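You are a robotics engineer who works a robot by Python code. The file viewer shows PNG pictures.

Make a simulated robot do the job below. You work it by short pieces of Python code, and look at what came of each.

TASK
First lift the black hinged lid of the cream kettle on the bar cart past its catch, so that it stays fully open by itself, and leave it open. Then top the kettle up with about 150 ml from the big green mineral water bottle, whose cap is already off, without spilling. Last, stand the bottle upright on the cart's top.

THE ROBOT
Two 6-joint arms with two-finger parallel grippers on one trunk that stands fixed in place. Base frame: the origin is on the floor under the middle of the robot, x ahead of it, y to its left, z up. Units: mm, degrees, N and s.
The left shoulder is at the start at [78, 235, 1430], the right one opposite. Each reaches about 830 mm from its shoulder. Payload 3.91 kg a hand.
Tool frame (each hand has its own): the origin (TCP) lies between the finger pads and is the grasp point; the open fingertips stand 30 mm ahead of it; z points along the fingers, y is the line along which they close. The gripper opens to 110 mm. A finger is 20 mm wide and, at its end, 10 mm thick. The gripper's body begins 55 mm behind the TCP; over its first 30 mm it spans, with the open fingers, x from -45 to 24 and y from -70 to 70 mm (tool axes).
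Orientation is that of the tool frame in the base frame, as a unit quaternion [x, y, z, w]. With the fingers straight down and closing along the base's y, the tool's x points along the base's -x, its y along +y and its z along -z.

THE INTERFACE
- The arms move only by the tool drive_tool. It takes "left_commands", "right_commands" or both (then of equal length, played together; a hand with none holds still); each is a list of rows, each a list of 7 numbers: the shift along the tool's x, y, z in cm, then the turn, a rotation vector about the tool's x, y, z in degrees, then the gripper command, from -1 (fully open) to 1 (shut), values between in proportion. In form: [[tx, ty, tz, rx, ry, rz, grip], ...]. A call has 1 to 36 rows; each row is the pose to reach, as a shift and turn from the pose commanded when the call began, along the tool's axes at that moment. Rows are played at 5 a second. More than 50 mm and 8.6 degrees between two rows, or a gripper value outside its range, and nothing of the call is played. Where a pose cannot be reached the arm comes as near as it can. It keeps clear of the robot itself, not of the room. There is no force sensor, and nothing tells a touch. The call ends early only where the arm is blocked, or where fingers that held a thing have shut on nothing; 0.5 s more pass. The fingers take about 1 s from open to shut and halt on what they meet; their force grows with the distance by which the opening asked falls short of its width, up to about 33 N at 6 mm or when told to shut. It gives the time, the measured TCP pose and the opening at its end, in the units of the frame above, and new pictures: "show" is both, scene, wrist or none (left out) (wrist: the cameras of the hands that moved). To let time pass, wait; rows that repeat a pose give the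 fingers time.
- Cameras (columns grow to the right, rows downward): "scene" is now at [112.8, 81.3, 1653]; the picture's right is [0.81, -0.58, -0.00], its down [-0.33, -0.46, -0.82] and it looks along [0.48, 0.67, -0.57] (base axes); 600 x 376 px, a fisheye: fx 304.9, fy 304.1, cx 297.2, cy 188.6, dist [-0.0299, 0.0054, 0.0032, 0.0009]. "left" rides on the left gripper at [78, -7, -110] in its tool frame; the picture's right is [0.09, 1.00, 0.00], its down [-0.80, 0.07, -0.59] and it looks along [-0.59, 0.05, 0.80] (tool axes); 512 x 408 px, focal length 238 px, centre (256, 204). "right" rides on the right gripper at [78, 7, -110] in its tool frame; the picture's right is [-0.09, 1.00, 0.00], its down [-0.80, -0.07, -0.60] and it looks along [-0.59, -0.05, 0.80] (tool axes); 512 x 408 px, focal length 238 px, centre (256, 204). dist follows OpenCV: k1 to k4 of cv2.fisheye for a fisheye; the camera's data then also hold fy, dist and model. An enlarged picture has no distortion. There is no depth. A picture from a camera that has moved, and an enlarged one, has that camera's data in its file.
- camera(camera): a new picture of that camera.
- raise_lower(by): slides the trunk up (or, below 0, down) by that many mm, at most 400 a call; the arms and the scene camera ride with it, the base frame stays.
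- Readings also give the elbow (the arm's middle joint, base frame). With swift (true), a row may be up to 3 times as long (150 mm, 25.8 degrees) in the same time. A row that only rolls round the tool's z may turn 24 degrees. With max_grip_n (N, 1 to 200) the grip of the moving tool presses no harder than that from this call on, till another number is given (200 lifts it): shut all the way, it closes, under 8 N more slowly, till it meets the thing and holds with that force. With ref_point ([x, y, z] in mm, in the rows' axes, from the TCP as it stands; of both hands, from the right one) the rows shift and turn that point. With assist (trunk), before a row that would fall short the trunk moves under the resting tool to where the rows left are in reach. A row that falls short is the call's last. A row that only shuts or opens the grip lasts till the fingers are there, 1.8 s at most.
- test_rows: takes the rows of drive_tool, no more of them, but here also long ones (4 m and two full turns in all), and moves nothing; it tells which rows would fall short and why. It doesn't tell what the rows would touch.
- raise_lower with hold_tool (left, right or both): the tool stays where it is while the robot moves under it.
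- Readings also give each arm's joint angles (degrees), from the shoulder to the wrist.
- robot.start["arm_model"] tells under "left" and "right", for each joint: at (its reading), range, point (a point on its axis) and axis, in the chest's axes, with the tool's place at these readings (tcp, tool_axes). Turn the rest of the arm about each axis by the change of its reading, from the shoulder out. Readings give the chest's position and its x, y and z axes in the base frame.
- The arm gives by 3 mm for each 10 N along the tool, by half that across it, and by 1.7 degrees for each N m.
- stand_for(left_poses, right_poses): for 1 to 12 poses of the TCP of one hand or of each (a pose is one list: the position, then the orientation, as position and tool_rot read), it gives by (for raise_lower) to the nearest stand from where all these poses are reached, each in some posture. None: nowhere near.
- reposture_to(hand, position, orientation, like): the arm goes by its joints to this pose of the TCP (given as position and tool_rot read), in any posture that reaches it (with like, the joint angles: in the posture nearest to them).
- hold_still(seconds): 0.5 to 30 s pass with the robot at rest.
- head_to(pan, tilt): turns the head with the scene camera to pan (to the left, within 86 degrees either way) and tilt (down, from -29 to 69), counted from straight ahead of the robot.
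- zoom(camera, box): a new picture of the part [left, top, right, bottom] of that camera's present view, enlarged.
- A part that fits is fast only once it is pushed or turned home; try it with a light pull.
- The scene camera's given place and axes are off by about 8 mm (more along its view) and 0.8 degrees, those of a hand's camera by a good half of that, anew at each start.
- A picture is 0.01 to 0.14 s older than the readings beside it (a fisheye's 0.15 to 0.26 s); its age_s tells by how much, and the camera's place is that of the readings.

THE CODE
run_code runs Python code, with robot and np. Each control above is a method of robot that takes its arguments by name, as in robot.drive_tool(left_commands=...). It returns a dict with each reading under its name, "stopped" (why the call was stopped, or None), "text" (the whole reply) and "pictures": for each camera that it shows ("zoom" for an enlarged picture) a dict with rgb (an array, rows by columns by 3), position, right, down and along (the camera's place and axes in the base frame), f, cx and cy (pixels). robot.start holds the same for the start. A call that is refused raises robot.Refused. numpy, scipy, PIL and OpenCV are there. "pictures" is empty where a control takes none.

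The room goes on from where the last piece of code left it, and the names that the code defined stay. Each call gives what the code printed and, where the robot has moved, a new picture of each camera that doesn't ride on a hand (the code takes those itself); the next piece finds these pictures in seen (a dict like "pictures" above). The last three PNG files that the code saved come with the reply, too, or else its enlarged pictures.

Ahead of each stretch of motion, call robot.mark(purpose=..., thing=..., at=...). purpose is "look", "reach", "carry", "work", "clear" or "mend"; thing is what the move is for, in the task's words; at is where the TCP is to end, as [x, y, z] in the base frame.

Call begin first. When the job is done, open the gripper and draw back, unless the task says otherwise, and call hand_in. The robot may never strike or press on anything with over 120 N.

Request:
begin()

```text
The code runs in /workdir/runs/start0.
clock: 0.0
left_position: [366.6, 476.1, 1252.7]
left_tool_rot: [-0.001, 1.0, -0.001, -0.001]
left_gripper_width: 109.9
left_joint angles: [-8.5, 104.0, 0.0, 117.1, 98.8, -76.1, 24.9]
left_elbow: [96.2, 574.3, 1513.0]
right_position: [641.6, -234.9, 1117.1]
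right_tool_rot: [0.0, 1.0, -0.001, -0.001]
right_gripper_width: 110.0
right_joint angles: [47.3, 10.8, 0.0, 66.6, 13.0, -112.6, 7.7]
right_elbow: [364.1, -266.1, 1216.1]
trunk travel left (down, up): [-925.0, 15.0]
chest position: [5.2, 2.0, 1430.2]
chest axes: [[1.0, 0.0, -0.0039], [0.0, 1.0, -0.0016], [0.0039, 0.0016, 1.0]]
head pan, tilt: [54.4, 34.7]
at 0 s; pictures: scene
```

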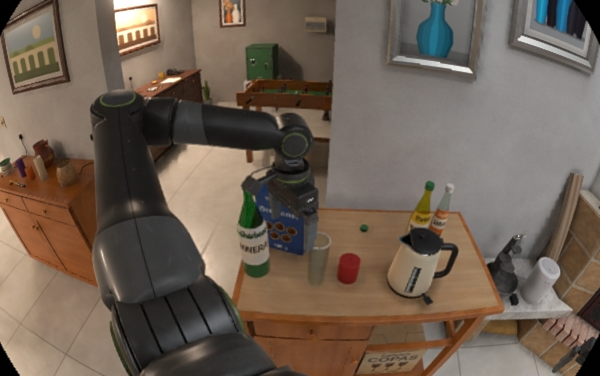

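```python
import json
print({k:v for k,v in robot.start.items() if k not in ('pictures','text')})
p=robot.start['pictures']['scene']
print({k:v for k,v in p.items() if k!='rgb'})
from PIL import Image
z1=robot.zoom(camera='scene',box=[210,150,510,338])
z2=robot.zoom(camera='scene',box=[370,215,480,315])
z3=robot.camera(camera='left')
print(z1['text'])
Image.fromarray(z1['pictures']['zoom']['rgb']).save('a.png')
Image.fromarray(z2['pictures']['zoom']['rgb']).save('b.png')
Image.fromarray(z3['pictures']['left']['rgb']).save('c.png')
print({k:v for k,v in z2['pictures']['zoom'].items() if k!='rgb'})
```

```text
{'stopped': None, 'clock': 0.0, 'left_position': [366.6, 476.1, 1252.7], 'left_tool_rot': [-0.001, 1.0, -0.001, -0.001], 'left_gripper_width': 109.9, 'left_joint angles': [-8.5, 104.0, 0.0, 117.1, 98.8, -76.1, 24.9], 'left_elbow': [96.2, 574.3, 1513.0], 'right_position': [641.6, -234.9, 1117.1], 'right_tool_rot': [0.0, 1.0, -0.001, -0.001], 'right_gripper_width': 110.0, 'right_joint angles': [47.3, 10.8, 0.0, 66.6, 13.0, -112.6, 7.7], 'right_elbow': [364.1, -266.1, 1216.1], 'trunk travel left (down, up)': [-925.0, 15.0], 'chest position': [5.2, 2.0, 1430.2], 'chest axes': [[1.0, 0.0, -0.0039], [0.0, 1.0, -0.0016], [0.0039, 0.0016, 1.0]], 'head pan, tilt': [54.4, 34.7], 'arm_model': {'left': {'at': [-8.54, 104.02, 0.0, 117.09, 98.81, -76.12, 24.91], 'range': [[-66.0, 170.0], [-23.0, 147.0], [0.0, 0.0], [2.0, 144.0], [-164.0, 164.0], [-115.0, 115.0], [-172.0, 172.0]], 'point': [[74.5, 162.8, 0.7], [71.9, 232.7, 1.0], [71.7, 334.5, 26.6], [91.1, 572.9, 83.6], [181.9, 552.6, 64.8], [355.8, 472.0, 18.3], [356.1, 472.1, -36.7]], 'axis': [[0.001, -0.9685, -0.2489], [0.9895, 0.037, -0.14], [0.0, 0.0, 0.0], [-0.1448, 0.2411, -0.9596], [-0.8817, 0.4087, 0.2357], [-0.4216, -0.9068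, -0.0046], [-0.0059, -0.0023, 1.0]], 'slides': [False, False, False, False, False, False, False], 'tcp': [356.9, 472.4, -171.7], 'tool_axes': [[-1.0, 0.0004, -0.0059], [0.0004, 1.0, 0.0023], [0.0059, 0.0023, -1.0]]}, 'right': {'at': [47.3, 10.84, 0.0, 66.55, 12.96, -112.55, 7.7], 'range': [[-66.0, 170.0], [-23.0, 147.0], [0.0, 0.0], [2.0, 144.0], [-164.0, 164.0], [-115.0, 115.0], [-172.0, 172.0]], 'point': [[74.5, -167.2, 0.2], [87.2, -235.9, 5.6], [164.5, -247.2, -64.6], [358.3, -269.9, -214.0], [451.1, -261.9, -195.8], [631.1, -237.6, -118.9], [631.5, -237.5, -173.9]], 'axis': [[-0.0009, -0.9693, 0.2459], [-0.6754, -0.1807, -0.7149], [0.0, 0.0, 0.0], [0.0439, -0.9776, 0.2056], [0.9126, 0.123, 0.39], [0.134, -0.991, -0.0009], [0.0068, 0.0018, -1.0]], 'slides': [False, False, False, False, False, False, False], 'tcp': [632.4, -237.3, -308.9], 'tool_axes': [[-1.0, 0.0001, -0.0068], [0.0001, 1.0, 0.0018], [0.0068, 0.0018, -1.0]]}}}
{'position': array([ 112.8,   81.3, 1653. ]), 'right': array([ 0.8132, -0.582 , -0.0022]), 'down': array([-0.3342, -0.4638, -0.8205]), 'along': array([ 0.4765,  0.668 , -0.5717]), 'f': 304.9, 'cx': 297.2, 'cy': 188.6, 'fy': 304.1, 'dist': array([-0.0299,  0.0054,  0.0032,  0.0009]), 'model': 'fisheye', 'age_s': 0.244}
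1.52 times; it has an f, cx and cy of its own
{'position': array([ 112.8,   81.3, 1653. ]), 'right': array([ 0.8132, -0.582 , -0.0022]), 'down': array([-0.3342, -0.4638, -0.8205]), 'along': array([ 0.4765,  0.668 , -0.5717]), 'f': 1186.4, 'cx': -290.1, 'cy': -61.4, 'age_s': 0.244}
at 0 s; pictures: a.png, b.png, c.png
```

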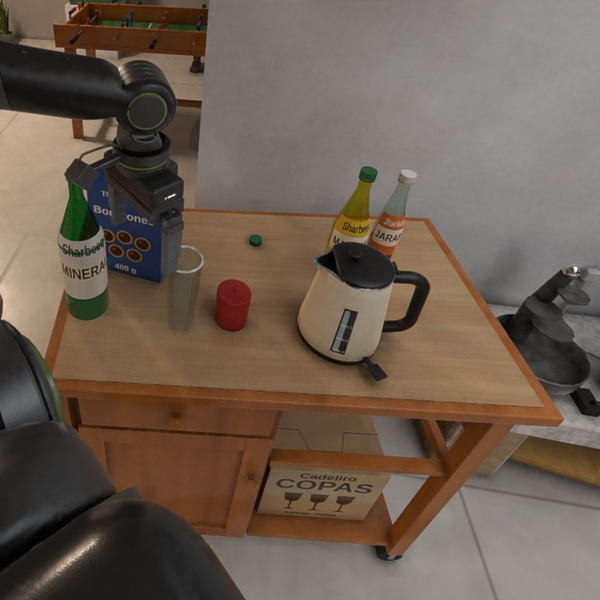

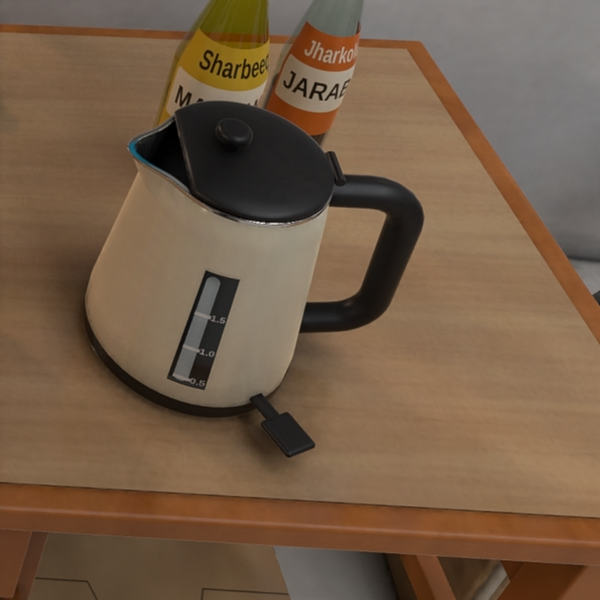

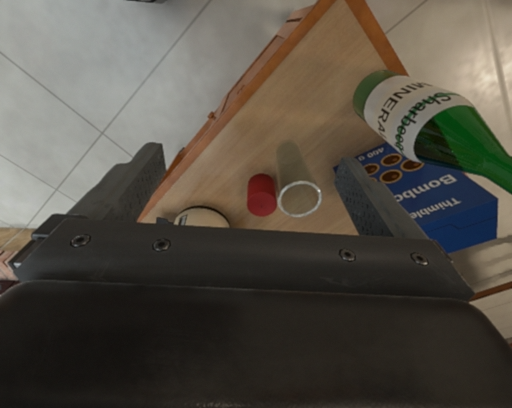

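```python
def sv(p,n): Image.fromarray(p['rgb']).save(n)
def zm(cam,box): return robot.zoom(camera=cam,box=box)['pictures']['zoom']
def cam(c): return robot.camera(camera=c)['pictures'][c]
S0=cam('scene'); L0=cam('left'); R0=cam('right')
Zk=zm('scene',[395,220,460,270]); sv(Zk,'a.png')
Zb=zm('scene',[210,180,310,290]); sv(Zb,'b.png')
sv(R0,'c.png')
for p in (L0,R0,Zk,Zb): print({k:v for k,v in p.items() if k!='rgb'})
```

```text
{'position': array([ 288.8,  468.4, 1365.3]), 'right': array([-0.0881,  0.9962, -0.0016]), 'down': array([0.8022, 0.0719, 0.5927]), 'along': array([ 0.5905,  0.0508, -0.8054]), 'f': 238.2, 'cx': 256.0, 'cy': 204.0, 'age_s': 0.056}
{'position': array([ 563.6, -227.6, 1227.6]), 'right': array([ 0.0904,  0.9959, -0.0024]), 'down': array([ 0.8013, -0.0713,  0.5939]), 'along': array([ 0.5913, -0.0555, -0.8045]), 'f': 238.2, 'cx': 256.0, 'cy': 204.0, 'age_s': 0.032}
{'position': array([ 112.8,   81.3, 1653. ]), 'right': array([ 0.8132, -0.582 , -0.0022]), 'down': array([-0.3342, -0.4638, -0.8205]), 'along': array([ 0.4765,  0.668 , -0.5717]), 'f': 2135.1, 'cx': -714.6, 'cy': -144.7, 'age_s': 0.244}
{'position': array([ 112.8,   81.3, 1653. ]), 'right': array([ 0.8132, -0.582 , -0.0022]), 'down': array([-0.3342, -0.4638, -0.8205]), 'along': array([ 0.4765,  0.668 , -0.5717]), 'f': 1547.2, 'cx': 504.1, 'cy': 44.8, 'age_s': 0.244}
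at 0 s; pictures: a.png, b.png, c.png
```

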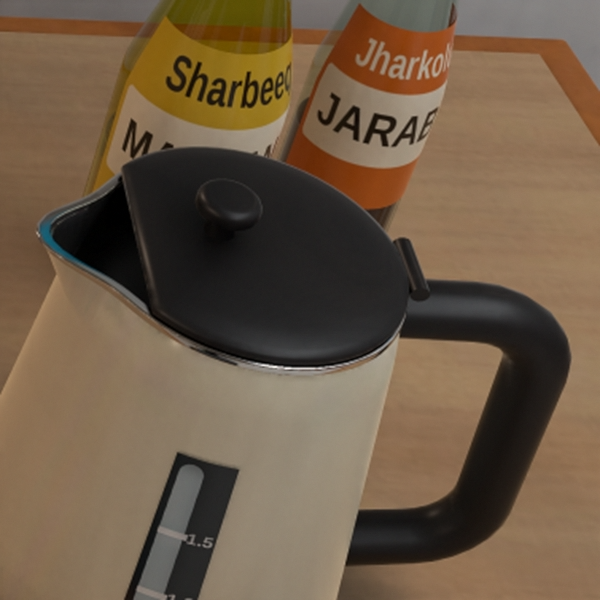

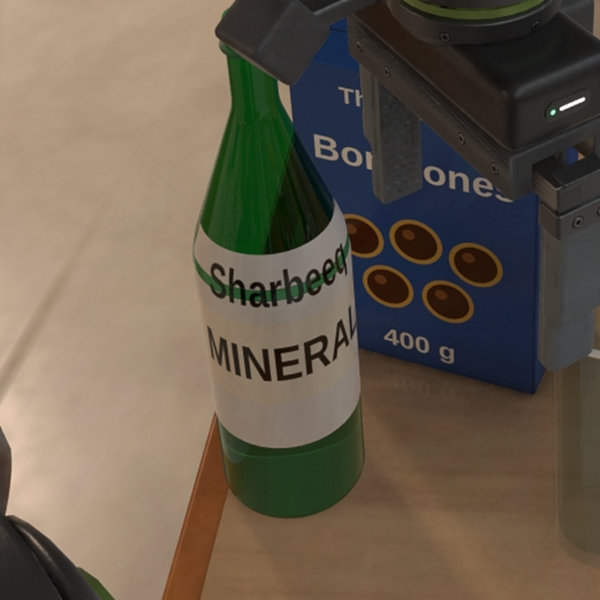

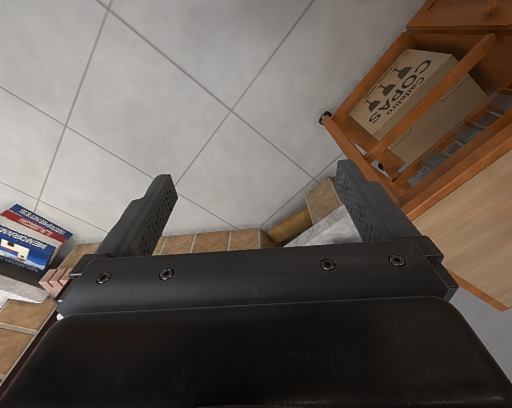

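```python
ZL1=zm('left',[340,40,512,212]); sv(ZL1,'a.png')
ZL2=zm('left',[150,110,340,240]); sv(ZL2,'b.png')
ZS3=zm('scene',[290,205,400,315]); sv(ZS3,'c.png')
for p in (ZL1,ZL2,ZS3): print({k:v for k,v in p.items() if k!='rgb'}, p['rgb'].shape)
```

```text
{'position': array([ 288.8,  468.4, 1365.3]), 'right': array([-0.0881,  0.9962, -0.0016]), 'down': array([0.8022, 0.0719, 0.5927]), 'along': array([ 0.5905,  0.0508, -0.8054]), 'f': 565.1, 'cx': -95.3, 'cy': 389.0, 'age_s': 0.056} (408, 512, 3)
{'position': array([ 288.8,  468.4, 1365.3]), 'right': array([-0.0881,  0.9962, -0.0016]), 'down': array([0.8022, 0.0719, 0.5927]), 'along': array([ 0.5905,  0.0508, -0.8054]), 'f': 642.0, 'cx': 285.6, 'cy': 282.1, 'age_s': 0.056} (408, 512, 3)
{'position': array([ 112.8,   81.3, 1653. ]), 'right': array([ 0.8132, -0.582 , -0.0022]), 'down': array([-0.3342, -0.4638, -0.8205]), 'along': array([ 0.4765,  0.668 , -0.5717]), 'f': 1459.8, 'cx': 42.9, 'cy': -79.1, 'age_s': 0.244} (600, 600, 3)
at 0 s; pictures: a.png, b.png, c.png
```

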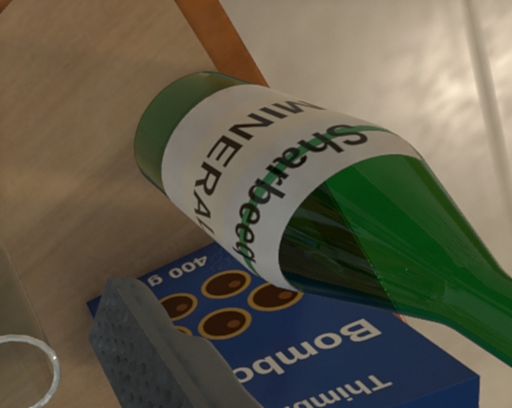

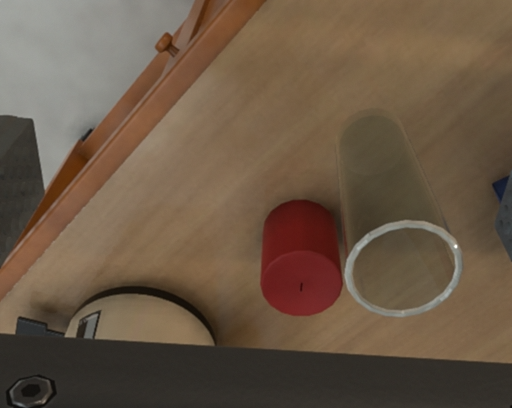

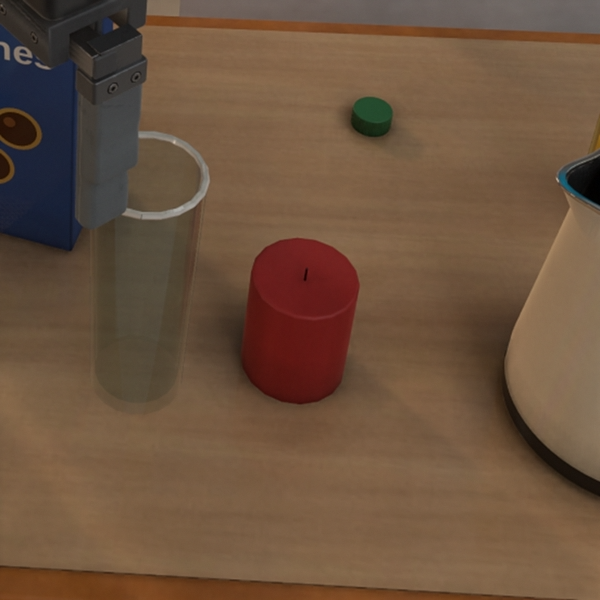

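```python
import cv2
from scipy.spatial.transform import Rotation as Rot, Slerp
from scipy.optimize import least_squares
np.set_printoptions(precision=3,suppress=True,linewidth=150)
def ray(p,u,v):
    if p.get('model')=='fisheye':
        K=np.array([[p['f'],0,p['cx']],[0,p['fy'],p['cy']],[0,0,1]])
        x,y=cv2.fisheye.undistortPoints(np.array([[[u,v]]],float),K,np.array(p['dist'],float))[0,0]
    else:
        x=(u-p['cx'])/p['f']; y=(v-p['cy'])/p['f']
    d=x*np.array(p['right'])+y*np.array(p['down'])+np.array(p['along'])
    return np.array(p['position'],float), d/np.linalg.norm(d)
def proj(p,X):
    X=np.atleast_2d(X)-np.array(p['position'])
    c=np.stack([X@p['right'],X@p['down'],X@p['along']],1)
    if p.get('model')=='fisheye':
        K=np.array([[p['f'],0,p['cx']],[0,p['fy'],p['cy']],[0,0,1]])
        return cv2.fisheye.distortPoints((c[:,:2]/c[:,2:])[None].copy(),K,np.array(p['dist'],float))[0]
    return np.stack([p['cx']+p['f']*c[:,0]/c[:,2],p['cy']+p['f']*c[:,1]/c[:,2]],1)
def tri(*obs):
    A=np.zeros((3,3));b=np.zeros(3);rs=[]
    for p,u,v in obs:
        o,d=ray(p,u,v);M=np.eye(3)-np.outer(d,d);A+=M;b+=M@o;rs.append((o,M))
    X=np.linalg.solve(A,b)
    return X,[round(float(np.linalg.norm(M@(X-o))),1) for o,M in rs]
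def onz(p,u,v,z):
    o,d=ray(p,u,v);return o+d*(z-o[2])/d[2]
print('wick base',tri((ZS3,305.5,281),(ZL2,301.5,282)))
print('glass top',tri((ZS3,149,174),(ZL2,403,268)))
print('box corner',tri((ZS3,72,249),(ZL2,492,185)), tri((Zb,532,394),(ZL1,87,302)))
print('box choc',tri((Zb,447,301),(ZL1,173,305)),tri((Zb,388,286),(ZL1,226,284)))
Z1=z1['pictures']['zoom']; Z2=z2['pictures']['zoom']
print('drawer knob',tri((Z1,175,420),(ZL2,164,42)))
print('cart corner',tri((Z1,563,421),(R0,409,219)))
```

```text
wick base (array([627.928, 511.71 , 907.654]), [4.0, 4.0])
glass top (array([ 536.389,  569.625, 1010.423]), [5.2, 5.2])
box corner (array([563.103, 686.207, 823.54 ]), [6.9, 6.9]) (array([560.877, 686.308, 823.644]), [6.7, 6.7])
box choc (array([523.929, 738.679, 893.526]), [8.0, 8.0]) (array([499.355, 778.221, 892.24 ]), [8.5, 8.5])
drawer knob (array([409.867, 392.315, 870.925]), [25.8, 25.8])
cart corner (array([858.783,  13.69 , 913.123]), [6.6, 6.6])
at 0 s; pictures: none, as the robot has not moved
```

```python
ZR1=zm('right',[300,0,512,170]); sv(ZR1,'a.png')
ZR2=zm('right',[340,130,512,320]); sv(ZR2,'b.png')
ZS4=zm('scene',[350,270,510,376]); sv(ZS4,'c.png')
```

```text
at 0 s; pictures: a.png, b.png, c.png
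```

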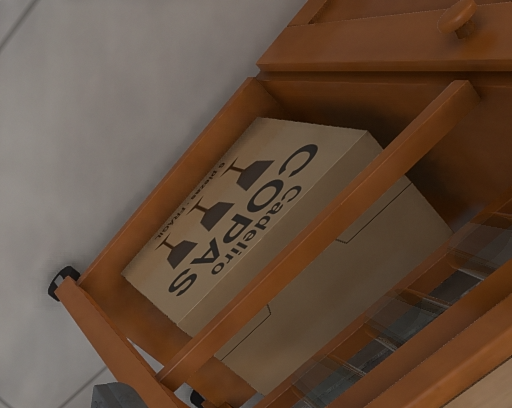

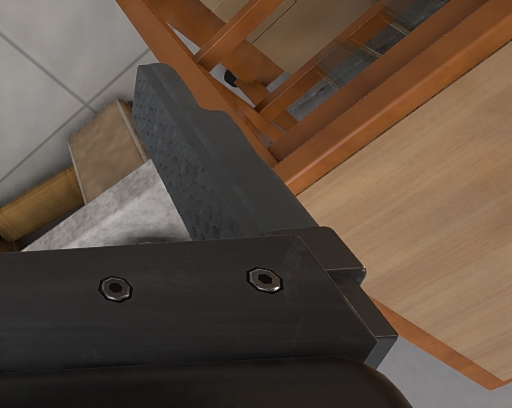

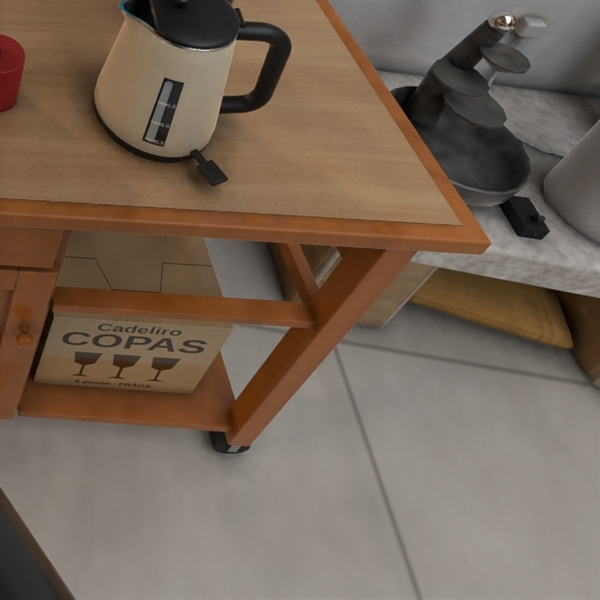

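```python
print('far corner',tri((Z2,420,41),(ZR2,491,389)))
for a,b in [((88,361),(253,174)),((124,363),(214,214)),((163,366),(178,251)),((24,337),(457,13))]:
    print(tri((ZS4,*a),(ZR1,*b)))
for z in (820,830,840,850,860):
    print(z)
    # inner front edge line
    A=onz(ZS4,0,198,z);B=onz(ZS4,463,225,z)
    d=(B-A)/np.linalg.norm(B-A);n=np.array([-d[1],d[0],0])
    C=onz(ZR2,297,195,z);D=onz(ZR2,511,42,z)
    E=onz(ZL2,266,0,z);F=onz(ZL2,0,301,z)
    print(' scene',A,B,np.degrees(np.arctan2(d[1],d[0])),' right off',(C-A)@n,(D-A)@n,' left off',(E-A)@n,(F-A)@n)
    print('  box corner',onz(ZS3,72,249,z),onz(ZL2,492,185,z))
    print('  far corner',onz(Z2,420,41,z),onz(ZR2,491,389,z))
```

```text
far corner (array([1291.932,  432.248,  846.194]), [4.8, 4.8])
(array([737.855, 296.054, 233.518]), [6.8, 6.8])
(array([793.913, 257.359, 219.555]), [6.0, 6.0])
(array([848.143, 212.88 , 216.6  ]), [5.2, 5.2])
(array([570.261, 334.171, 479.758]), [0.2, 0.2])
820
 scene [528.478 392.039 820.   ] [966.543  34.335 820.   ] -39.23355535107558  right off 24.944907821376045 24.952407864542693  left off -18.996110580289745 -15.60894723266013
  box corner [572.834 689.568 820.   ] [557.229 687.723 820.   ]
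  far corner [1321.712  443.078  820.   ] [1352.669  483.327  820.   ]
830
 scene [523.487 388.309 830.   ] [956.294  34.899 830.   ] -39.23355535107557  right off 19.148343456388627 19.15565949457082  left off -14.297440600729706 -10.972392847225029
  box corner [567.312 682.266 830.   ] [552.306 683.701 830.   ]
  far corner [1307.199  438.735  830.   ] [1333.31   465.885  830.   ]
840
 scene [518.497 384.579 840.   ] [946.045  35.462 840.   ] -39.233555351075594  right off 13.351779091401411 13.358911124599036  left off -9.59877062116981 -6.335838461789871
  box corner [561.789 674.964 840.   ] [547.384 679.679 840.   ]
  far corner [1292.686  434.392  840.   ] [1313.951  448.443  840.   ]
850
 scene [513.507 380.848 850.   ] [935.796  36.026 850.   ] -39.23355535107559  right off 7.55521472641404 7.562162754627197  left off -4.900100641609753 -1.6992840763547175
  box corner [556.267 667.662 850.   ] [542.461 675.657 850.   ]
  far corner [1278.174  430.049  850.   ] [1294.592  431.001  850.   ]
860
 scene [508.517 377.118 860.   ] [925.547  36.59  860.   ] -39.23355535107559  right off 1.7586503614266744 1.7654143846553516  left off -0.20143066204981894 2.937270309080363
  box corner [550.744 660.359 860.   ] [537.539 671.635 860.   ]
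  far corner [1263.661  425.706  860.   ] [1275.233  413.559  860.   ]
at 0 s; pictures: none, as the robot has not moved
```

```python
def circ_fit(P):
    P=np.array(P)[:,:2]
    A=np.c_[2*P,np.ones(len(P))];s=np.linalg.lstsq(A,(P**2).sum(1),rcond=None)[0]
    r=np.sqrt(s[2]+s[0]**2+s[1]**2);return s[:2],r,np.linalg.norm(P-s[:2],axis=1)-r
zt=850
print('kettle base',circ_fit([onz(Z2,u,v,zt) for u,v in [(85,325),(95,352),(120,380),(160,405),(205,416),(245,413)]]))
for z in (1000,1020,1040,1060):
    print('rim',z,circ_fit([onz(Zk,u,v,z) for u,v in [(122,166),(160,150),(210,148),(280,162),(345,197),(395,248),(408,295),(392,340),(345,362),(280,365),(210,347),(153,314)]]))
print('bottle base',circ_fit([onz(Zb,u,v,zt) for u,v in [(226,480),(245,506),(285,518),(325,510),(355,487),(365,460)]]))
print('bottle base L',circ_fit([onz(ZL1,u,v,zt) for u,v in [(215,71),(190,73),(160,93),(140,120),(134,148),(140,170)]]))
print('candle',circ_fit([onz(ZS3,u,v,zt) for u,v in [(242,360),(258,388),(295,403),(325,397),(342,378)]]))
print('glass',circ_fit([onz(ZS3,u,v,zt) for u,v in [(95,385),(110,405),(140,414),(165,407),(180,388)]]))
print('cart corners',[onz(Z1,u,v,zt) for u,v in [(563,421),(431,218),(44,387),(186,210)]], onz(L0,335,-15,zt))
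print('box',onz(ZS3,72,249,zt),onz(Zb,363,347,zt))
```

```text
kettle base (array([768.868, 350.872]), np.float64(76.69622138693805), array([-0.443,  0.613,  0.028, -0.036, -0.544,  0.375]))
rim 1000 (array([816.53 , 369.852]), np.float64(63.44050062336918), array([-0.498,  0.431,  0.079,  0.747, -0.316, -0.333, -0.942,  0.631,  0.248,  0.388,  0.279, -0.739]))
rim 1020 (array([794.976, 361.015]), np.float64(61.49745313107166), array([-0.483,  0.417,  0.076,  0.724, -0.306, -0.323, -0.913,  0.611,  0.24 ,  0.376,  0.27 , -0.716]))
rim 1040 (array([773.423, 352.177]), np.float64(59.554405638786754), array([-0.468,  0.404,  0.074,  0.702, -0.297, -0.313, -0.884,  0.592,  0.233,  0.364,  0.262, -0.694]))
rim 1060 (array([751.869, 343.339]), np.float64(57.611358146498965), array([-0.453,  0.391,  0.072,  0.679, -0.287, -0.302, -0.855,  0.573,  0.225,  0.352,  0.253, -0.671]))
bottle base (array([393.583, 711.823]), np.float64(45.82606393461331), array([ 0.057,  0.021, -0.167, -0.003,  0.278, -0.187]))
bottle base L (array([376.642, 719.413]), np.float64(46.97140281908285), array([-0.124,  0.452, -0.605,  0.209,  0.185, -0.124]))
candle (array([617.48 , 501.573]), np.float64(33.88271143073842), array([-0.027,  0.037,  0.015, -0.066,  0.04 ]))
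glass (array([524.584, 552.024]), np.float64(29.03228517922718), array([-0.035,  0.063, -0.025, -0.027,  0.025]))
cart corners [array([932.604,   8.116, 850.   ]), array([1284.405,  426.934,  850.   ]), array([231.576, 587.975, 850.   ]), array([771.578, 838.299, 850.   ])] [221.564 588.594 850.   ]
box [556.267 667.662 850.   ] [482.677 773.168 850.   ]
at 0 s; pictures: none, as the robot has not moved
```

```python
Zg=zm('scene',[395,262,431,298]); sv(Zg,'a.png')
Zb2=zm('scene',[235,240,277,282]); sv(Zb2,'b.png')
Zk2=zm('scene',[398,218,446,262]); sv(Zk2,'c.png')
```

```text
at 0 s; pictures: a.png, b.png, c.png
```

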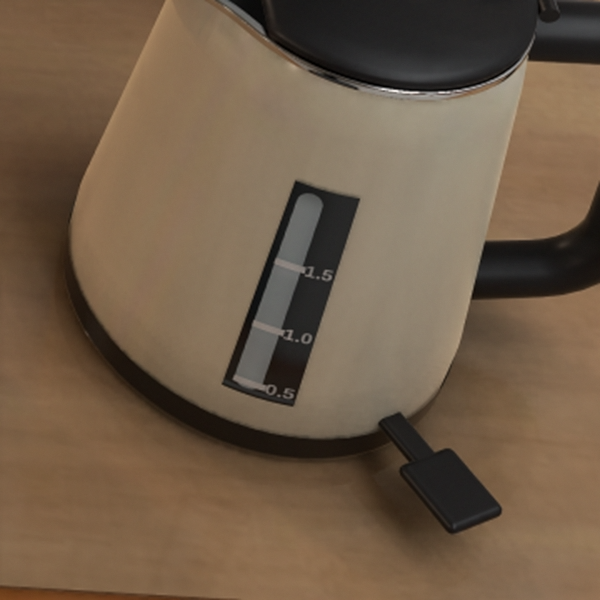

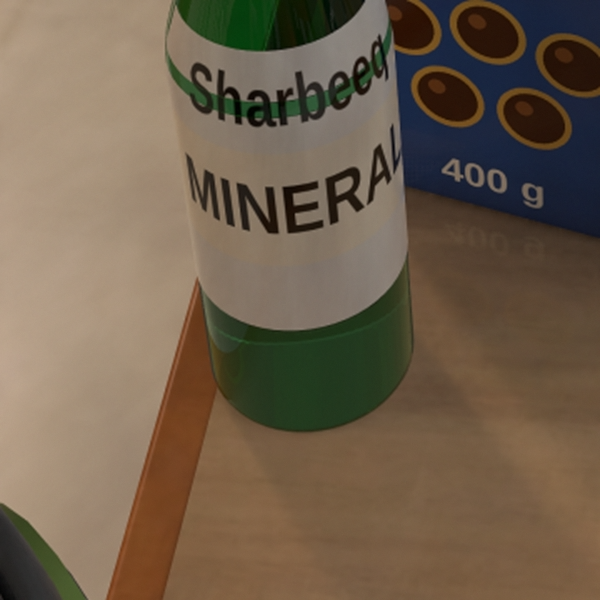

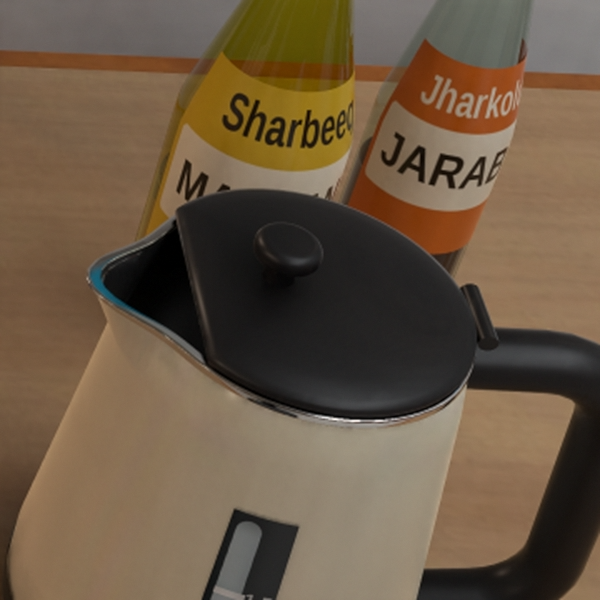

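```python
zr=1044
kc=circ_fit([onz(Zk,u,v,zr) for u,v in [(122,166),(160,150),(210,148),(280,162),(345,197),(395,248),(408,295),(392,340),(345,362),(280,365),(210,347),(153,314)]])
print(kc)
e1=onz(Zk,122,166,zr+2);e2=onz(Zk,153,312,zr+2);print('chord',e1,e2,np.linalg.norm(e1-e2),np.degrees(np.arctan2(*(e1-e2)[1::-1])))
sp=onz(Zk,38,232,zr);print('spout',sp,np.degrees(np.arctan2(*(kc[0]-sp[:2])[::-1])),np.linalg.norm(kc[0]-sp[:2]))
a=(e1-e2)/np.linalg.norm(e1-e2);h=np.array([a[1],-a[0],0]);K=np.r_[kc[0],zr]
for dz in (0,3,6,9):
    for uv in [(401,241),(421,295)]:
        P=onz(Zk,*uv,zr+dz);print('hinge',dz,(P-K)@h,(P-K)@a)
for dz in (15,20,25,30):
    P=onz(Zk,229,204,zr+dz);print('knob',dz,P,(P-K)@h,(P-K)@a)
print('knob dia',np.linalg.norm(onz(Zk,196,199,zr+22)-onz(Zk,263,210,zr+22)))
AM=robot.start['arm_model']
def fk_chest(q,hand='left',allp=False):
    m=AM[hand];R=np.eye(3);t=np.zeros(3);pts=[]
    for i in range(7):
        p=np.array(m['point'][i]);ax=np.array(m['axis'][i])
        pts.append(R@p+t)
        if np.linalg.norm(ax)<.5: continue
        Ri=Rot.from_rotvec(ax/np.linalg.norm(ax)*np.radians(q[i]-m['at'][i])).as_matrix()
        t=t+R@(p-Ri@p);R=R@Ri
    T=R@np.array(m['tcp'])+t;Rt=R@np.array(m['tool_axes']).T
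    return (T,Rt,pts) if allp else (T,Rt)
CH=np.array(robot.start['chest position']);CA=np.array(robot.start['chest axes']).T
def fk(q,dz=0,hand='left'):
    T,R,pts=fk_chest(q,hand,True);o=CH+[0,0,dz]
    return CA@T+o,CA@R,[CA@p+o for p in pts]
q0=np.array(robot.start['left_joint angles'])
print(fk(q0))
idx=[0,1,3,4,5,6]
def ik(P,R,qi,dz=0,hand='left'):
    rg=np.array(AM[hand]['range'])[idx]
    def f(x):
        q=np.zeros(7);q[idx]=x;T,Rt,_=fk(q,dz,hand)
        return np.r_[T-P,300*Rot.from_matrix(Rt@R.T).as_rotvec()]
    s=least_squares(f,np.clip(np.array(qi)[idx],rg[:,0]+.01,rg[:,1]-.01),bounds=(rg[:,0],rg[:,1]),xtol=1e-6,ftol=1e-6)
    q=np.zeros(7);q[idx]=s.x;return q,np.linalg.norm(s.fun)
```

```text
(array([769.112, 350.409]), np.float64(59.16579614033231), array([-0.465,  0.402,  0.074,  0.697, -0.295, -0.311, -0.878,  0.588,  0.231,  0.361,  0.26 , -0.689]))
chord [ 767.646  408.03  1046.   ] [ 709.543  350.922 1046.   ] 81.46949078956273 44.505091234372415
spout [ 710.713  404.822 1044.   ] -42.97653823577559 79.81969723001568
hinge 0 61.05230394070164 15.712318416641335
hinge 0 61.41397826665978 -13.492427044334793
hinge 3 59.43071022331776 12.399882639100827
hinge 3 59.7906029023499 -16.66099708068832
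hinge 6 57.80911650593388 9.087446861560313
hinge 6 58.167227538040095 -19.829567117041762
hinge 9 56.18752278855 5.775011084019799
hinge 9 56.54385217373033 -22.998137153395245
knob 15 [ 769.535  362.92  1059.   ] -8.626007163327627 9.071873338016701
knob 20 [ 764.007  360.55  1064.   ] -10.810394482560872 3.4676307642615805
knob 25 [ 758.479  358.179 1069.   ] -12.994781801794037 -2.1366118094934583
knob 30 [ 752.951  355.809 1074.   ] -15.179169121027282 -7.740854383248578
knob dia 24.59996985317085
(array([ 361.638,  473.981, 1256.456]), array([[-1.   ,  0.001,  0.003],
       [ 0.001,  1.   ,  0.   ],
       [-0.003,  0.   , -1.   ]]), [array([  79.703,  164.801, 1430.349]), array([  77.116,  234.702, 1430.546]), array([  77.011,  336.552, 1455.948]), array([  96.623,  575.06 , 1512.422]), array([ 187.356,  554.697, 1493.367]), array([ 361.082,  473.954, 1446.46 ]), array([ 361.224,  473.946, 1391.459])])
at 0 s; pictures: none, as the robot has not moved
```

```python
UP=np.array([0,0,1.])
def unit(v): v=np.array(v,float);return v/np.linalg.norm(v)
def azv(az,el=0): az,el=np.radians([az,el]);return np.array([np.cos(az)*np.cos(el),np.sin(az)*np.cos(el),np.sin(el)])
def Rzy(z,y):
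    z=unit(z);y=unit(y-z*(y@z));return np.c_[np.cross(y,z),y,z]
def lidpose(th,lam,phi,H,kn,h,tip=22,xo=0):
    a=np.cross(UP,h)
    Rl=Rot.from_rotvec(a*np.radians(th)).as_matrix()
    lam,phi=np.radians([lam,phi])
    u=np.cos(lam)*h+np.sin(lam)*a
    f=-np.cos(phi)*UP+np.sin(phi)*u
    y=np.cross(u,UP)
    R=Rl@Rzy(f,y);k=H+Rl@(kn-H)
    return k-R@np.array([xo,0,tip]),R
H=K+61*h+[0,0,1];kn=K-12*h+[0,0,20]
def allik(P,R,dz):
    out=[]
    for s in ([60,10,0,40,90,-50,0],[60,10,0,40,-90,-50,0],[60,10,0,40,90,50,0],[60,10,0,40,-90,50,0],[30,50,0,90,0,-50,0],[30,50,0,90,90,-50,-90],[30,50,0,90,-90,-50,90],[30,50,0,90,-90,50,90],[30,50,0,90,90,50,-90]):
        q,e=ik(P,R,s,dz)
        if e<1 and not any(np.abs(q-o).max()<3 for o in out): out.append(q.round(0))
    return out
for dz in (-150,-220,-300):
    print('dz',dz)
    for th,phi in ((0,65),(45,75),(90,90),(105,95)):
        P,R=lidpose(th,90,phi,H,kn,h);print(' lid',th,P,allik(P,R,dz))
    for az in (25,45,65):
        R=Rzy(azv(az),azv(az-90));print(' bottle',az,allik(np.array([385,715,990.]),R,dz))
    for az in (0,20):
        R=Rzy(azv(az),-UP);P=K+[0,0,45]-180*azv(az-90);print(' pour',az,P,allik(P,R,dz))
```

```text
dz -150
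 lid 0 [ 746.48   344.991 1073.298] [array([ 45.,   9.,   0.,  70., 142.,  71.,  50.]), array([  45.,    9.,    0.,   70.,  -38.,  -71., -130.])]
 lid 45 [ 772.772  316.37  1114.08 ] [array([ 55.,   3.,   0.,  52., 115.,  70.,  24.]), array([  55.,    3.,    0.,   52.,  -65.,  -70., -156.])]
 lid 90 [ 809.5    277.933 1118.   ] [array([ 56.,   2.,   0.,  43., 102.,  56.,  -9.]), array([ 56.,   2.,   0.,  43., -78., -56., 171.])]
 lid 105 [ 821.051  266.299 1111.091] [array([ 56.,   2.,   0.,  42., 104.,  52., -24.]), array([ 56.,   2.,   0.,  42., -76., -52., 156.])]
 bottle 25 [array([-28.,  64.,   0.,  81.,  85.,  31., 167.]), array([-28.,  63.,   0.,  81., -95., -31., -13.])]
 bottle 45 [array([-23.,  59.,   0.,  89., 124.,  44., 125.]), array([-23.,  59.,   0.,  89., -56., -44., -55.])]
 bottle 65 [array([-14.,  52.,   0.,  90., 135.,  62., 105.]), array([-14.,  52.,   0.,  90., -45., -62., -75.])]
 pour 0 [ 769.112  530.409 1089.   ] [array([ 39.,  39.,   0.,  47., 115., -17.,   9.]), array([  39.,   39.,    0.,   47.,  -65.,   17., -171.])]
 pour 20 [ 707.548  519.554 1089.   ] [array([ 25.,  36.,   0.,  76., 160.,  22., -37.]), array([ 25.,  36.,   0.,  76., -20., -22., 143.])]
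dz -220
 lid 0 [ 746.48   344.991 1073.298] [array([ 50.,  11.,   0.,  75., 145.,  79.,  44.]), array([  50.,   11.,    0.,   75.,  -35.,  -79., -136.])]
 lid 45 [ 772.772  316.37  1114.08 ] [array([ 59.,   5.,   0.,  58., 120.,  75.,  15.]), array([  59.,    5.,    0.,   58.,  -60.,  -75., -165.])]
 lid 90 [ 809.5    277.933 1118.   ] [array([ 59.,   3.,   0.,  51., 110.,  59., -21.]), array([ 59.,   3.,   0.,  51., -70., -59., 159.])]
 lid 105 [ 821.051  266.299 1111.091] [array([ 59.,   3.,   0.,  51., 113.,  55., -38.]), array([ 59.,   3.,   0.,  51., -67., -55., 142.])]
 bottle 25 [array([-39.,  79.,   0.,  90., 105.,  40., 162.]), array([-39.,  79.,   0.,  90., -75., -40., -18.])]
 bottle 45 [array([-31.,  74.,   0.,  99., 137.,  52., 126.]), array([-31.,  74.,   0.,  99., -43., -52., -54.])]
 bottle 65 [array([-18.,  64.,   0., 100., 148.,  70., 104.]), array([-18.,  64.,   0., 100., -32., -70., -76.])]
 pour 0 [ 769.112  530.409 1089.   ] [array([ 40.,  43.,   0.,  56.,  83., -18.,  44.]), array([  40.,   43.,    0.,   56.,  -97.,   18., -136.])]
 pour 20 [ 707.548  519.554 1089.   ] [array([ 28.,  41.,   0.,  83.,  -7., -31., 133.])]
dz -300
 lid 0 [ 746.48   344.991 1073.298] [array([ 58.,  14.,   0.,  76., 149.,  86.,  39.]), array([  58.,   14.,    0.,   76.,  -31.,  -86., -141.])]
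 lid 45 [ 772.772  316.37  1114.08 ] [array([ 65.,   7.,   0.,  60., 124.,  79.,   7.])]
 lid 90 [ 809.5    277.933 1118.   ] [array([ 65.,   5.,   0.,  56., 117.,  63., -32.]), array([ 65.,   5.,   0.,  56., -63., -63., 148.])]
 lid 105 [ 821.051  266.299 1111.091] [array([ 65.,   5.,   0.,  55., -59., -59., 132.]), array([ 65.,   5.,   0.,  55., 121.,  59., -48.])]
 bottle 25 []
 bottle 45 []
 bottle 65 [array([-26.,  85.,   0., 108., 164.,  79., 113.]), array([-26.,  85.,   0., 108., -16., -79., -67.])]
 pour 0 [ 769.112  530.409 1089.   ] [array([ 45.,  47.,   0.,  61.,  66., -25.,  65.]), array([  45.,   47.,    0.,   61., -114.,   25., -115.])]
 pour 20 [ 707.548  519.554 1089.   ] [array([ 34.,  46.,   0.,  87.,   3., -40., 127.])]
at 0 s; pictures: none, as the robot has not moved
```

```python
print(robot.camera(camera='left').keys())
ST=dict(robot.start)
def meas(): return np.array(ST['left_position'],float),Rot.from_quat(ST['left_tool_rot']).as_matrix()
CMD=list(meas());DZ=0
def rows(poses,base=None):
    P0,R0_=base or CMD;out=[]
    for P,R,g in poses:
        out.append([*(R0_.T@(P-P0)/10),*np.degrees(Rot.from_matrix(R0_.T@R).as_rotvec()),g])
    return [[float(x) for x in r] for r in out]
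def steps(poses,base=None):
    pp=[tuple(base or CMD)]+[(p[0],p[1]) for p in poses]
    return max(np.linalg.norm(pp[i+1][0]-pp[i][0]) for i in range(len(poses))),max(np.degrees(Rot.from_matrix(pp[i][1].T@pp[i+1][1]).magnitude()) for i in range(len(poses)))
def upd(r):
    ST.update({k:v for k,v in r.items() if k!='pictures'})
def go(poses,**kw):
    global CMD
    r=robot.drive_tool(left_commands=rows(poses),**kw);upd(r)
    P,R=meas()
    print('stopped',r['stopped'],'t',r['clock'],'P',P,'err',P-poses[-1][0],'rot err',np.degrees(Rot.from_matrix(R@poses[-1][1].T).as_rotvec()),'w',r['left_gripper_width'],'q',r['left_joint angles'])
    CMD=[poses[-1][0].copy(),poses[-1][1].copy()] if r['stopped'] is None else [P,R]
    if r['stopped']: print(r['text'])
    return r
def ease(n): 
    t=np.arange(1,n+1)/n;return t*t*(3-2*t)
def slerp(Ra,Rb,s): return Rot.from_rotvec(s*Rot.from_matrix(Rb@Ra.T).as_rotvec()).as_matrix()@Ra
def bez(pts,s):
    pts=[np.array(p,float) for p in pts]
    while len(pts)>1: pts=[(1-s)*pts[i]+s*pts[i+1] for i in range(len(pts)-1)]
    return pts[0]
def gw(w): return float(np.clip(1-2*w/110,-1,1))
def path(P1,R1,g0,g1,n,ctrl=(),base=None):
    P0,R0_=base or CMD
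    return [(bez([P0,*ctrl,P1],s),slerp(R0_,R1,s),g0+(g1-g0)*s) for s in ease(n)]
def simq(poses,dz,q=None,every=2):
    q=np.array(ST['left_joint angles']) if q is None else q
    for i,(P,R,g) in enumerate(poses):
        q,e=ik(P,R,q,dz)
        if i%every==0 or i==len(poses)-1: pts=fk(q,dz)[2];print(i,P.round(0),q.round(0),round(e,1),'elb',pts[3].round(0),'wr',pts[5].round(0))
    return q
FL=np.diag([-1,-1,1.])
P1=kn-110*a+[0,0,100+220];R1=lidpose(0,90,30,H,kn,h)[1]@FL
pp=path(P1,R1,-1,gw(60),16)
print(steps(pp));simq(pp,0)
print(robot.test_rows(left_commands=rows(pp))['text'])
```

```text
dict_keys(['stopped', 'text', 'taken', 'pictures'])
(np.float64(36.670164932322386), np.float64(4.964866781831371))
0 [ 370.  474. 1254.] [  1.  93.   0. 116.  92. -89.  27.] 0.0 elb [ 101.  584. 1446.] wr [ 369.  474. 1444.]
2 [ 396.  458. 1265.] [  13.   80.    0.  116.   85. -104.   34.] 0.0 elb [ 135.  577. 1378.] wr [ 388.  455. 1455.]
4 [ 440.  431. 1283.] [  24.   68.    0.  115.   75. -115.   41.] 9.8 elb [ 191.  553. 1327.] wr [ 411.  427. 1470.]
6 [ 495.  397. 1306.] [  30.   61.    0.  114.   67. -115.   46.] 44.9 elb [ 227.  530. 1306.] wr [ 427.  411. 1479.]
8 [ 554.  361. 1331.] [  38.   49.    0.  107.   50. -115.   45.] 77.4 elb [ 285.  480. 1276.] wr [ 472.  388. 1479.]
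10 [ 609.  327. 1354.] [  54.   28.    0.   88.   14. -115.   36.] 79.7 elb [ 379.  358. 1277.] wr [ 575.  312. 1487.]
12 [ 653.  300. 1372.] [  64.   19.    0.   76.   -2. -115.   38.] 54.3 elb [ 417.  294. 1314.] wr [ 620.  250. 1517.]
14 [ 679.  284. 1383.] [  68.   16.    0.   71.   -7. -115.   41.] 34.9 elb [ 428.  269. 1335.] wr [ 634.  222. 1534.]
15 [ 682.  282. 1384.] [  69.   16.    0.   70.   -8. -115.   41.] 32.0 elb [ 429.  266. 1338.] wr [ 636.  218. 1537.]
left hand would fall short: row 5, 6, 7, 8, 9, 10, 11, 12, 13, 14, 15, 16 (row 5: joint 5 at its end (1 is at the shoulder); short by 12.0 mm and 1.0 degrees; no clear posture reaches the last pose from here; it does with the tool turned by [10.0, -11.0, 0.0] degrees about the base axes; with assist the robot looks for a place from which the rows are in reach)
at 0 s; pictures: scene
```

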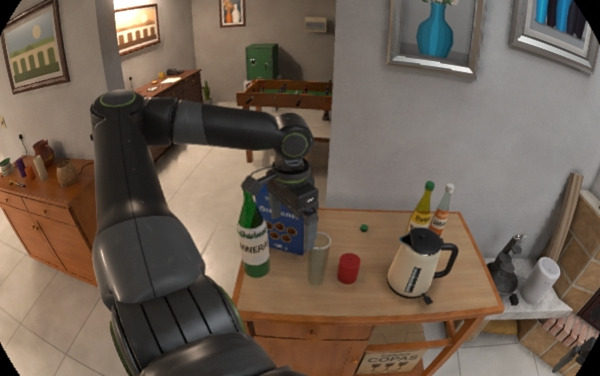

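```python
for zz in (1250,1290,1330):
  for phi in (35,45,55):
    P1=kn-120*a;P1[2]=zz;R1=lidpose(0,90,phi,H,kn,h)[1]@FL
    print(zz,phi,ik(P1,R1,[50,11,0,75,-35,-79,44],0))
P1=kn-120*a;P1[2]=1310;R1=lidpose(0,90,50,H,kn,h)[1]@FL
q1,e=ik(P1,R1,[50,11,0,75,-35,-79,44],0)
for s in np.linspace(0,1,9):
    T,R,pts=fk(q0+(q1-q0)*s);print(T.round(0),R[:,2],R[:,0],pts[3].round(0))
```

```text
1250 35 (array([  50.328,    8.449,    0.   ,   83.28 ,  -16.983, -108.822,   42.314]), np.float64(2.949202870079126e-13))
1250 45 (array([  46.501,    4.75 ,    0.   ,   87.283,  -27.613, -101.412,   40.245]), np.float64(5.205755184964183e-10))
1250 55 (array([ 42.553,   1.152,   0.   ,  89.79 , -37.67 , -92.215,  39.637]), np.float64(8.21603886589292e-10))
1290 35 (array([  54.474,    9.832,    0.   ,   83.762,  -15.991, -113.305,   41.134]), np.float64(3.8133448580388025e-09))
1290 45 (array([  50.651,    6.143,    0.   ,   88.226,  -26.632, -106.168,   38.415]), np.float64(8.502639903572378e-13))
1290 55 (array([ 46.632,   2.472,   0.   ,  91.278, -36.569, -97.119,  37.042]), np.float64(2.0482798560389444e-09))
1330 35 (array([  58.794,   11.128,    0.   ,   82.18 ,  -15.206, -115.   ,   40.358]), np.float64(9.781976486789539))
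1330 45 (array([  55.154,    7.645,    0.   ,   88.297,  -25.615, -110.478,   36.818]), np.float64(1.749935399197468e-13))
1330 55 (array([  51.103,    3.97 ,    0.   ,   91.901,  -35.463, -101.702,   34.796]), np.float64(5.208088848844456e-13))
[ 362.  474. 1256.] [ 0.003  0.    -1.   ] [-1.     0.001 -0.003] [  97.  575. 1512.]
[ 409.  501. 1246.] [ 0.198  0.073 -0.977] [-0.979 -0.027 -0.201] [  98.  585. 1440.]
[ 459.  518. 1238.] [ 0.356  0.149 -0.922] [-0.925 -0.081 -0.371] [ 118.  578. 1368.]
[ 508.  520. 1232.] [ 0.468  0.226 -0.855] [-0.85  -0.152 -0.505] [ 154.  554. 1304.]
[ 556.  506. 1229.] [ 0.534  0.301 -0.79 ] [-0.764 -0.23  -0.603] [ 201.  513. 1253.]
[ 601.  473. 1233.] [ 0.563  0.37  -0.739] [-0.677 -0.305 -0.669] [ 254.  457. 1219.]
[ 639.  422. 1246.] [ 0.567  0.431 -0.701] [-0.597 -0.371 -0.711] [ 304.  389. 1204.]
[ 665.  354. 1272.] [ 0.559  0.486 -0.672] [-0.525 -0.421 -0.74 ] [ 346.  311. 1207.]
[ 675.  275. 1310.] [ 0.546  0.537 -0.643] [-0.458 -0.451 -0.766] [ 374.  229. 1226.]
at 0 s; pictures: none, as the robot has not moved
```

```python
P1=kn-135*a;P1[2]=1295;R1=lidpose(0,90,41,H,kn,h)[1]@FL
P0,R0_=CMD
pp=[(bez([P0,[570,500,1215],P1],s),slerp(R0_,R1,1-(1-s)**1.8),-1+(gw(60)+1)*s) for s in ease(16)]
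print(steps(pp));simq(pp,0)
print(robot.test_rows(left_commands=rows(pp))['text'])
```

```text
(np.float64(35.870672225624006), np.float64(7.038256637492115))
0 [ 371.  477. 1252.] [ -0.  93.   0. 116.  92. -88.  27.] 0.0 elb [  99.  584. 1449.] wr [ 369.  476. 1442.]
2 [ 403.  478. 1247.] [  8.  82.   0. 115.  81. -96.  33.] 0.0 elb [ 120.  580. 1386.] wr [ 384.  469. 1435.]
4 [ 455.  473. 1242.] [  17.   68.    0.  113.   63. -105.   40.] 0.0 elb [ 165.  555. 1313.] wr [ 411.  447. 1424.]
6 [ 514.  453. 1242.] [  26.   52.    0.  111.   40. -112.   42.] 0.0 elb [ 226.  500. 1250.] wr [ 448.  406. 1413.]
8 [ 570.  413. 1249.] [  34.   35.    0.  107.   15. -115.   40.] 0.1 elb [ 288.  421. 1213.] wr [ 490.  347. 1408.]
10 [ 615.  360. 1264.] [  41.   22.    0.  101.   -6. -114.   38.] 0.0 elb [ 335.  338. 1205.] wr [ 529.  280. 1414.]
12 [ 646.  306. 1281.] [  47.   12.    0.   95.  -18. -112.   37.] 0.0 elb [ 363.  273. 1216.] wr [ 558.  220. 1426.]
14 [ 662.  270. 1293.] [  51.    7.    0.   90.  -24. -112.   38.] 0.0 elb [ 376.  238. 1230.] wr [ 573.  182. 1437.]
15 [ 664.  264. 1295.] [  52.    6.    0.   89.  -24. -111.   38.] 0.0 elb [ 378.  233. 1232.] wr [ 576.  177. 1438.]
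left hand would fall short: row 9, 10, 11, 12, 13, 14 (row 9: joint 5 at its end (1 is at the shoulder); short by 12.0 mm and 2.0 degrees; another posture of the arm reaches the last pose; with assist the robot looks for a place from which the rows are in reach)
at 0 s; pictures: scene
```

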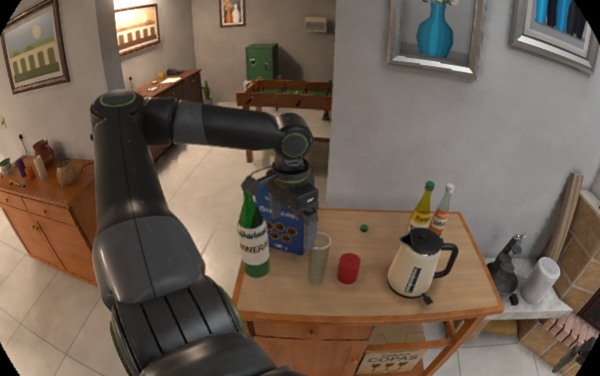

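```python
def jpath(P1,R1,g0,g1,n,seed,lift=0):
    qa=np.array(ST['left_joint angles']);qa,_=ik(*CMD,qa,DZ);qb,e=ik(P1,R1,seed,DZ);assert e<1,e
    out=[]
    for s in ease(n):
        T,R,_=fk(qa+(qb-qa)*s,DZ);R=Rot.from_matrix(R).as_matrix()
        out.append((T+[0,0,lift*4*s*(1-s)],R,g0+(g1-g0)*s))
    out[-1]=(P1,R1,g1);return out
P1=kn-135*a;P1[2]=1290;R1=lidpose(0,90,44,H,kn,h)[1]@FL
pp=jpath(P1,R1,-1,gw(60),16,[50,11,0,75,-35,-79,44])
print(steps(pp))
t=robot.test_rows(left_commands=rows(pp));print(t)
```

```text
(np.float64(42.663056069586375), np.float64(6.608473779379312))
{'stopped': None, 'text': 'every row is in reach', 'every row is in reach': '', 'pictures': {}}
at 0 s; pictures: scene
```

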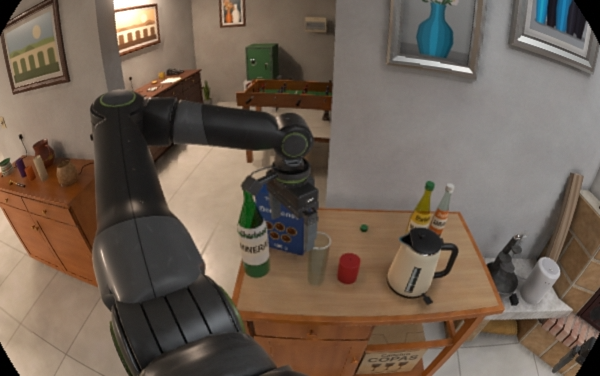

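```python
robot.mark(purpose='reach',thing='black hinged lid of the cream kettle',at=[float(x) for x in P1])
r=go(pp)
print(r['text'])
L1=cam('left');S1=cam('scene');sv(L1,'a.png')
ZbH=zm('scene',[205,175,305,285]);sv(ZbH,'b.png')
print({k:v for k,v in L1.items() if k!='rgb'});print({k:v for k,v in S1.items() if k!='rgb'})
```

```text
stopped None t 4.5 P [ 659.7  263.2 1293.2] err [-4.72  -1.136  3.2  ] rot err [ 0.349 -0.012 -0.139] w 59.0 q [49.5, 4.0, 0.0, 93.7, -29.2, -110.2, 36.1]
clock: 4.5
left_position: [659.7, 263.2, 1293.2]
left_tool_rot: [-0.349, 0.858, 0.144, 0.348]
left_gripper_width: 59.0
left_joint angles: [49.5, 4.0, 0.0, 93.7, -29.2, -110.2, 36.1]
left_elbow: [366.8, 224.5, 1219.4]
right_position: [641.1, -235.3, 1116.2]
right_tool_rot: [0.0, 1.0, -0.001, -0.001]
right_gripper_width: 110.0
right_joint angles: [47.1, 10.8, 0.0, 67.2, 12.8, -113.0, 7.8]
right_elbow: [361.2, -269.2, 1212.5]
left joints allow a turn about the tool's z of: [200.0, -130.0]
trunk travel left (down, up): [-925.0, 15.0]
chest position: [6.8, -0.7, 1429.6]
chest axes: [[1.0, 0.0, -0.0052], [0.0, 1.0, 0.0001], [0.0052, -0.0001, 1.0]]
head pan, tilt: [54.4, 34.7]
{'position': array([ 570.7,  165.6, 1317.2]), 'right': array([-0.741,  0.669, -0.057]), 'down': array([0.068, 0.159, 0.985]), 'along': array([ 0.668,  0.726, -0.163]), 'f': 238.2, 'cx': 256.0, 'cy': 204.0, 'age_s': 0.034}
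{'position': array([ 115. ,   78.5, 1652.9]), 'right': array([ 0.813, -0.582, -0.004]), 'down': array([-0.335, -0.462, -0.821]), 'along': array([ 0.476,  0.669, -0.571]), 'f': 304.9, 'cx': 297.2, 'cy': 188.6, 'fy': 304.1, 'dist': array([-0.03 ,  0.005,  0.003,  0.001]), 'model': 'fisheye', 'age_s': 0.255}
at 4 s; pictures: scene, a.png, b.png
```

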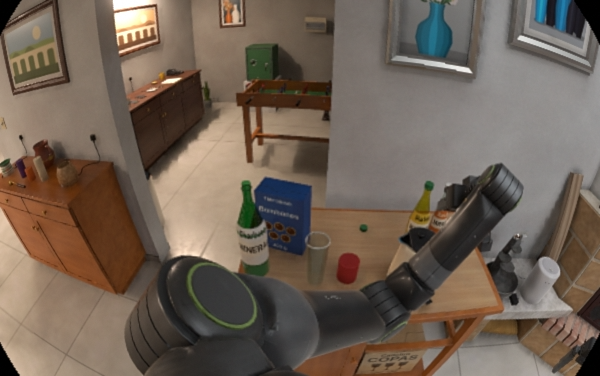

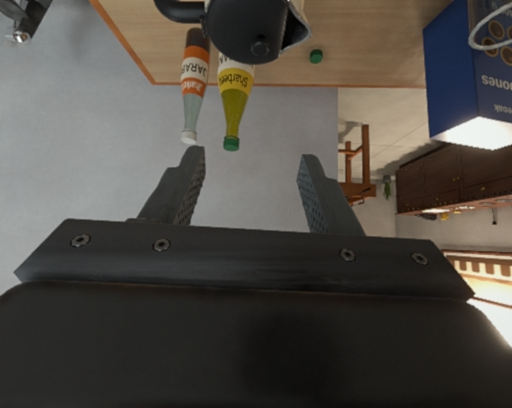

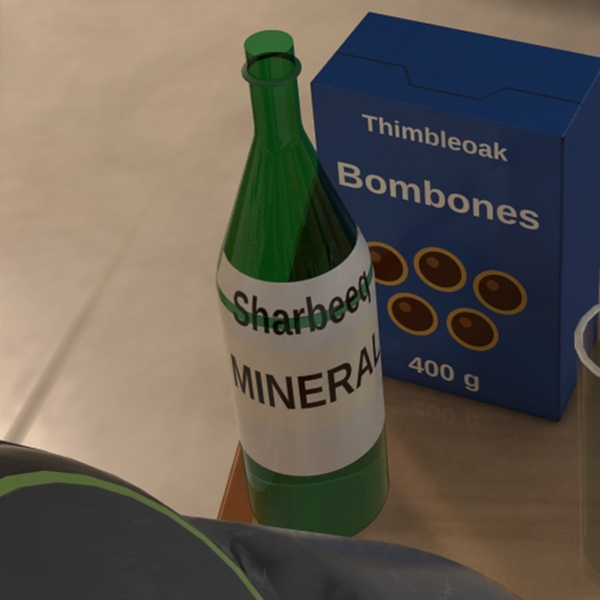

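```python
P,R=meas();print(R.T@(L1['position']-P), fk(np.array(ST['left_joint angles']))[0])
def fkm():
    T,R=fk_chest(np.array(ST['left_joint angles']));A=np.array(ST['chest axes']).T
    return A@T+np.array(ST['chest position']),A@R
print(fkm()[0])
M1=dict(ST)
ZL3=zm('left',[190,0,330,100]);sv(ZL3,'a.png')
ZbH2=zm('scene',[222,175,272,235]);sv(ZbH2,'b.png')
ZL4=zm('left',[160,110,350,250]);sv(ZL4,'c.png')
ZbH3=zm('scene',[230,230,280,280])
ZL5=zm('left',[130,20,340,170]);ZL6=zm('left',[380,0,512,160]);ZS5=zm('scene',[350,170,470,250]);ZS6=zm('scene',[245,170,345,290])
```

```text
[  77.686   -7.438 -109.235] [ 652.7    262.773 1296.742]
[ 654.13   260.294 1295.743]
at 4 s; pictures: a.png, b.png, c.png
```

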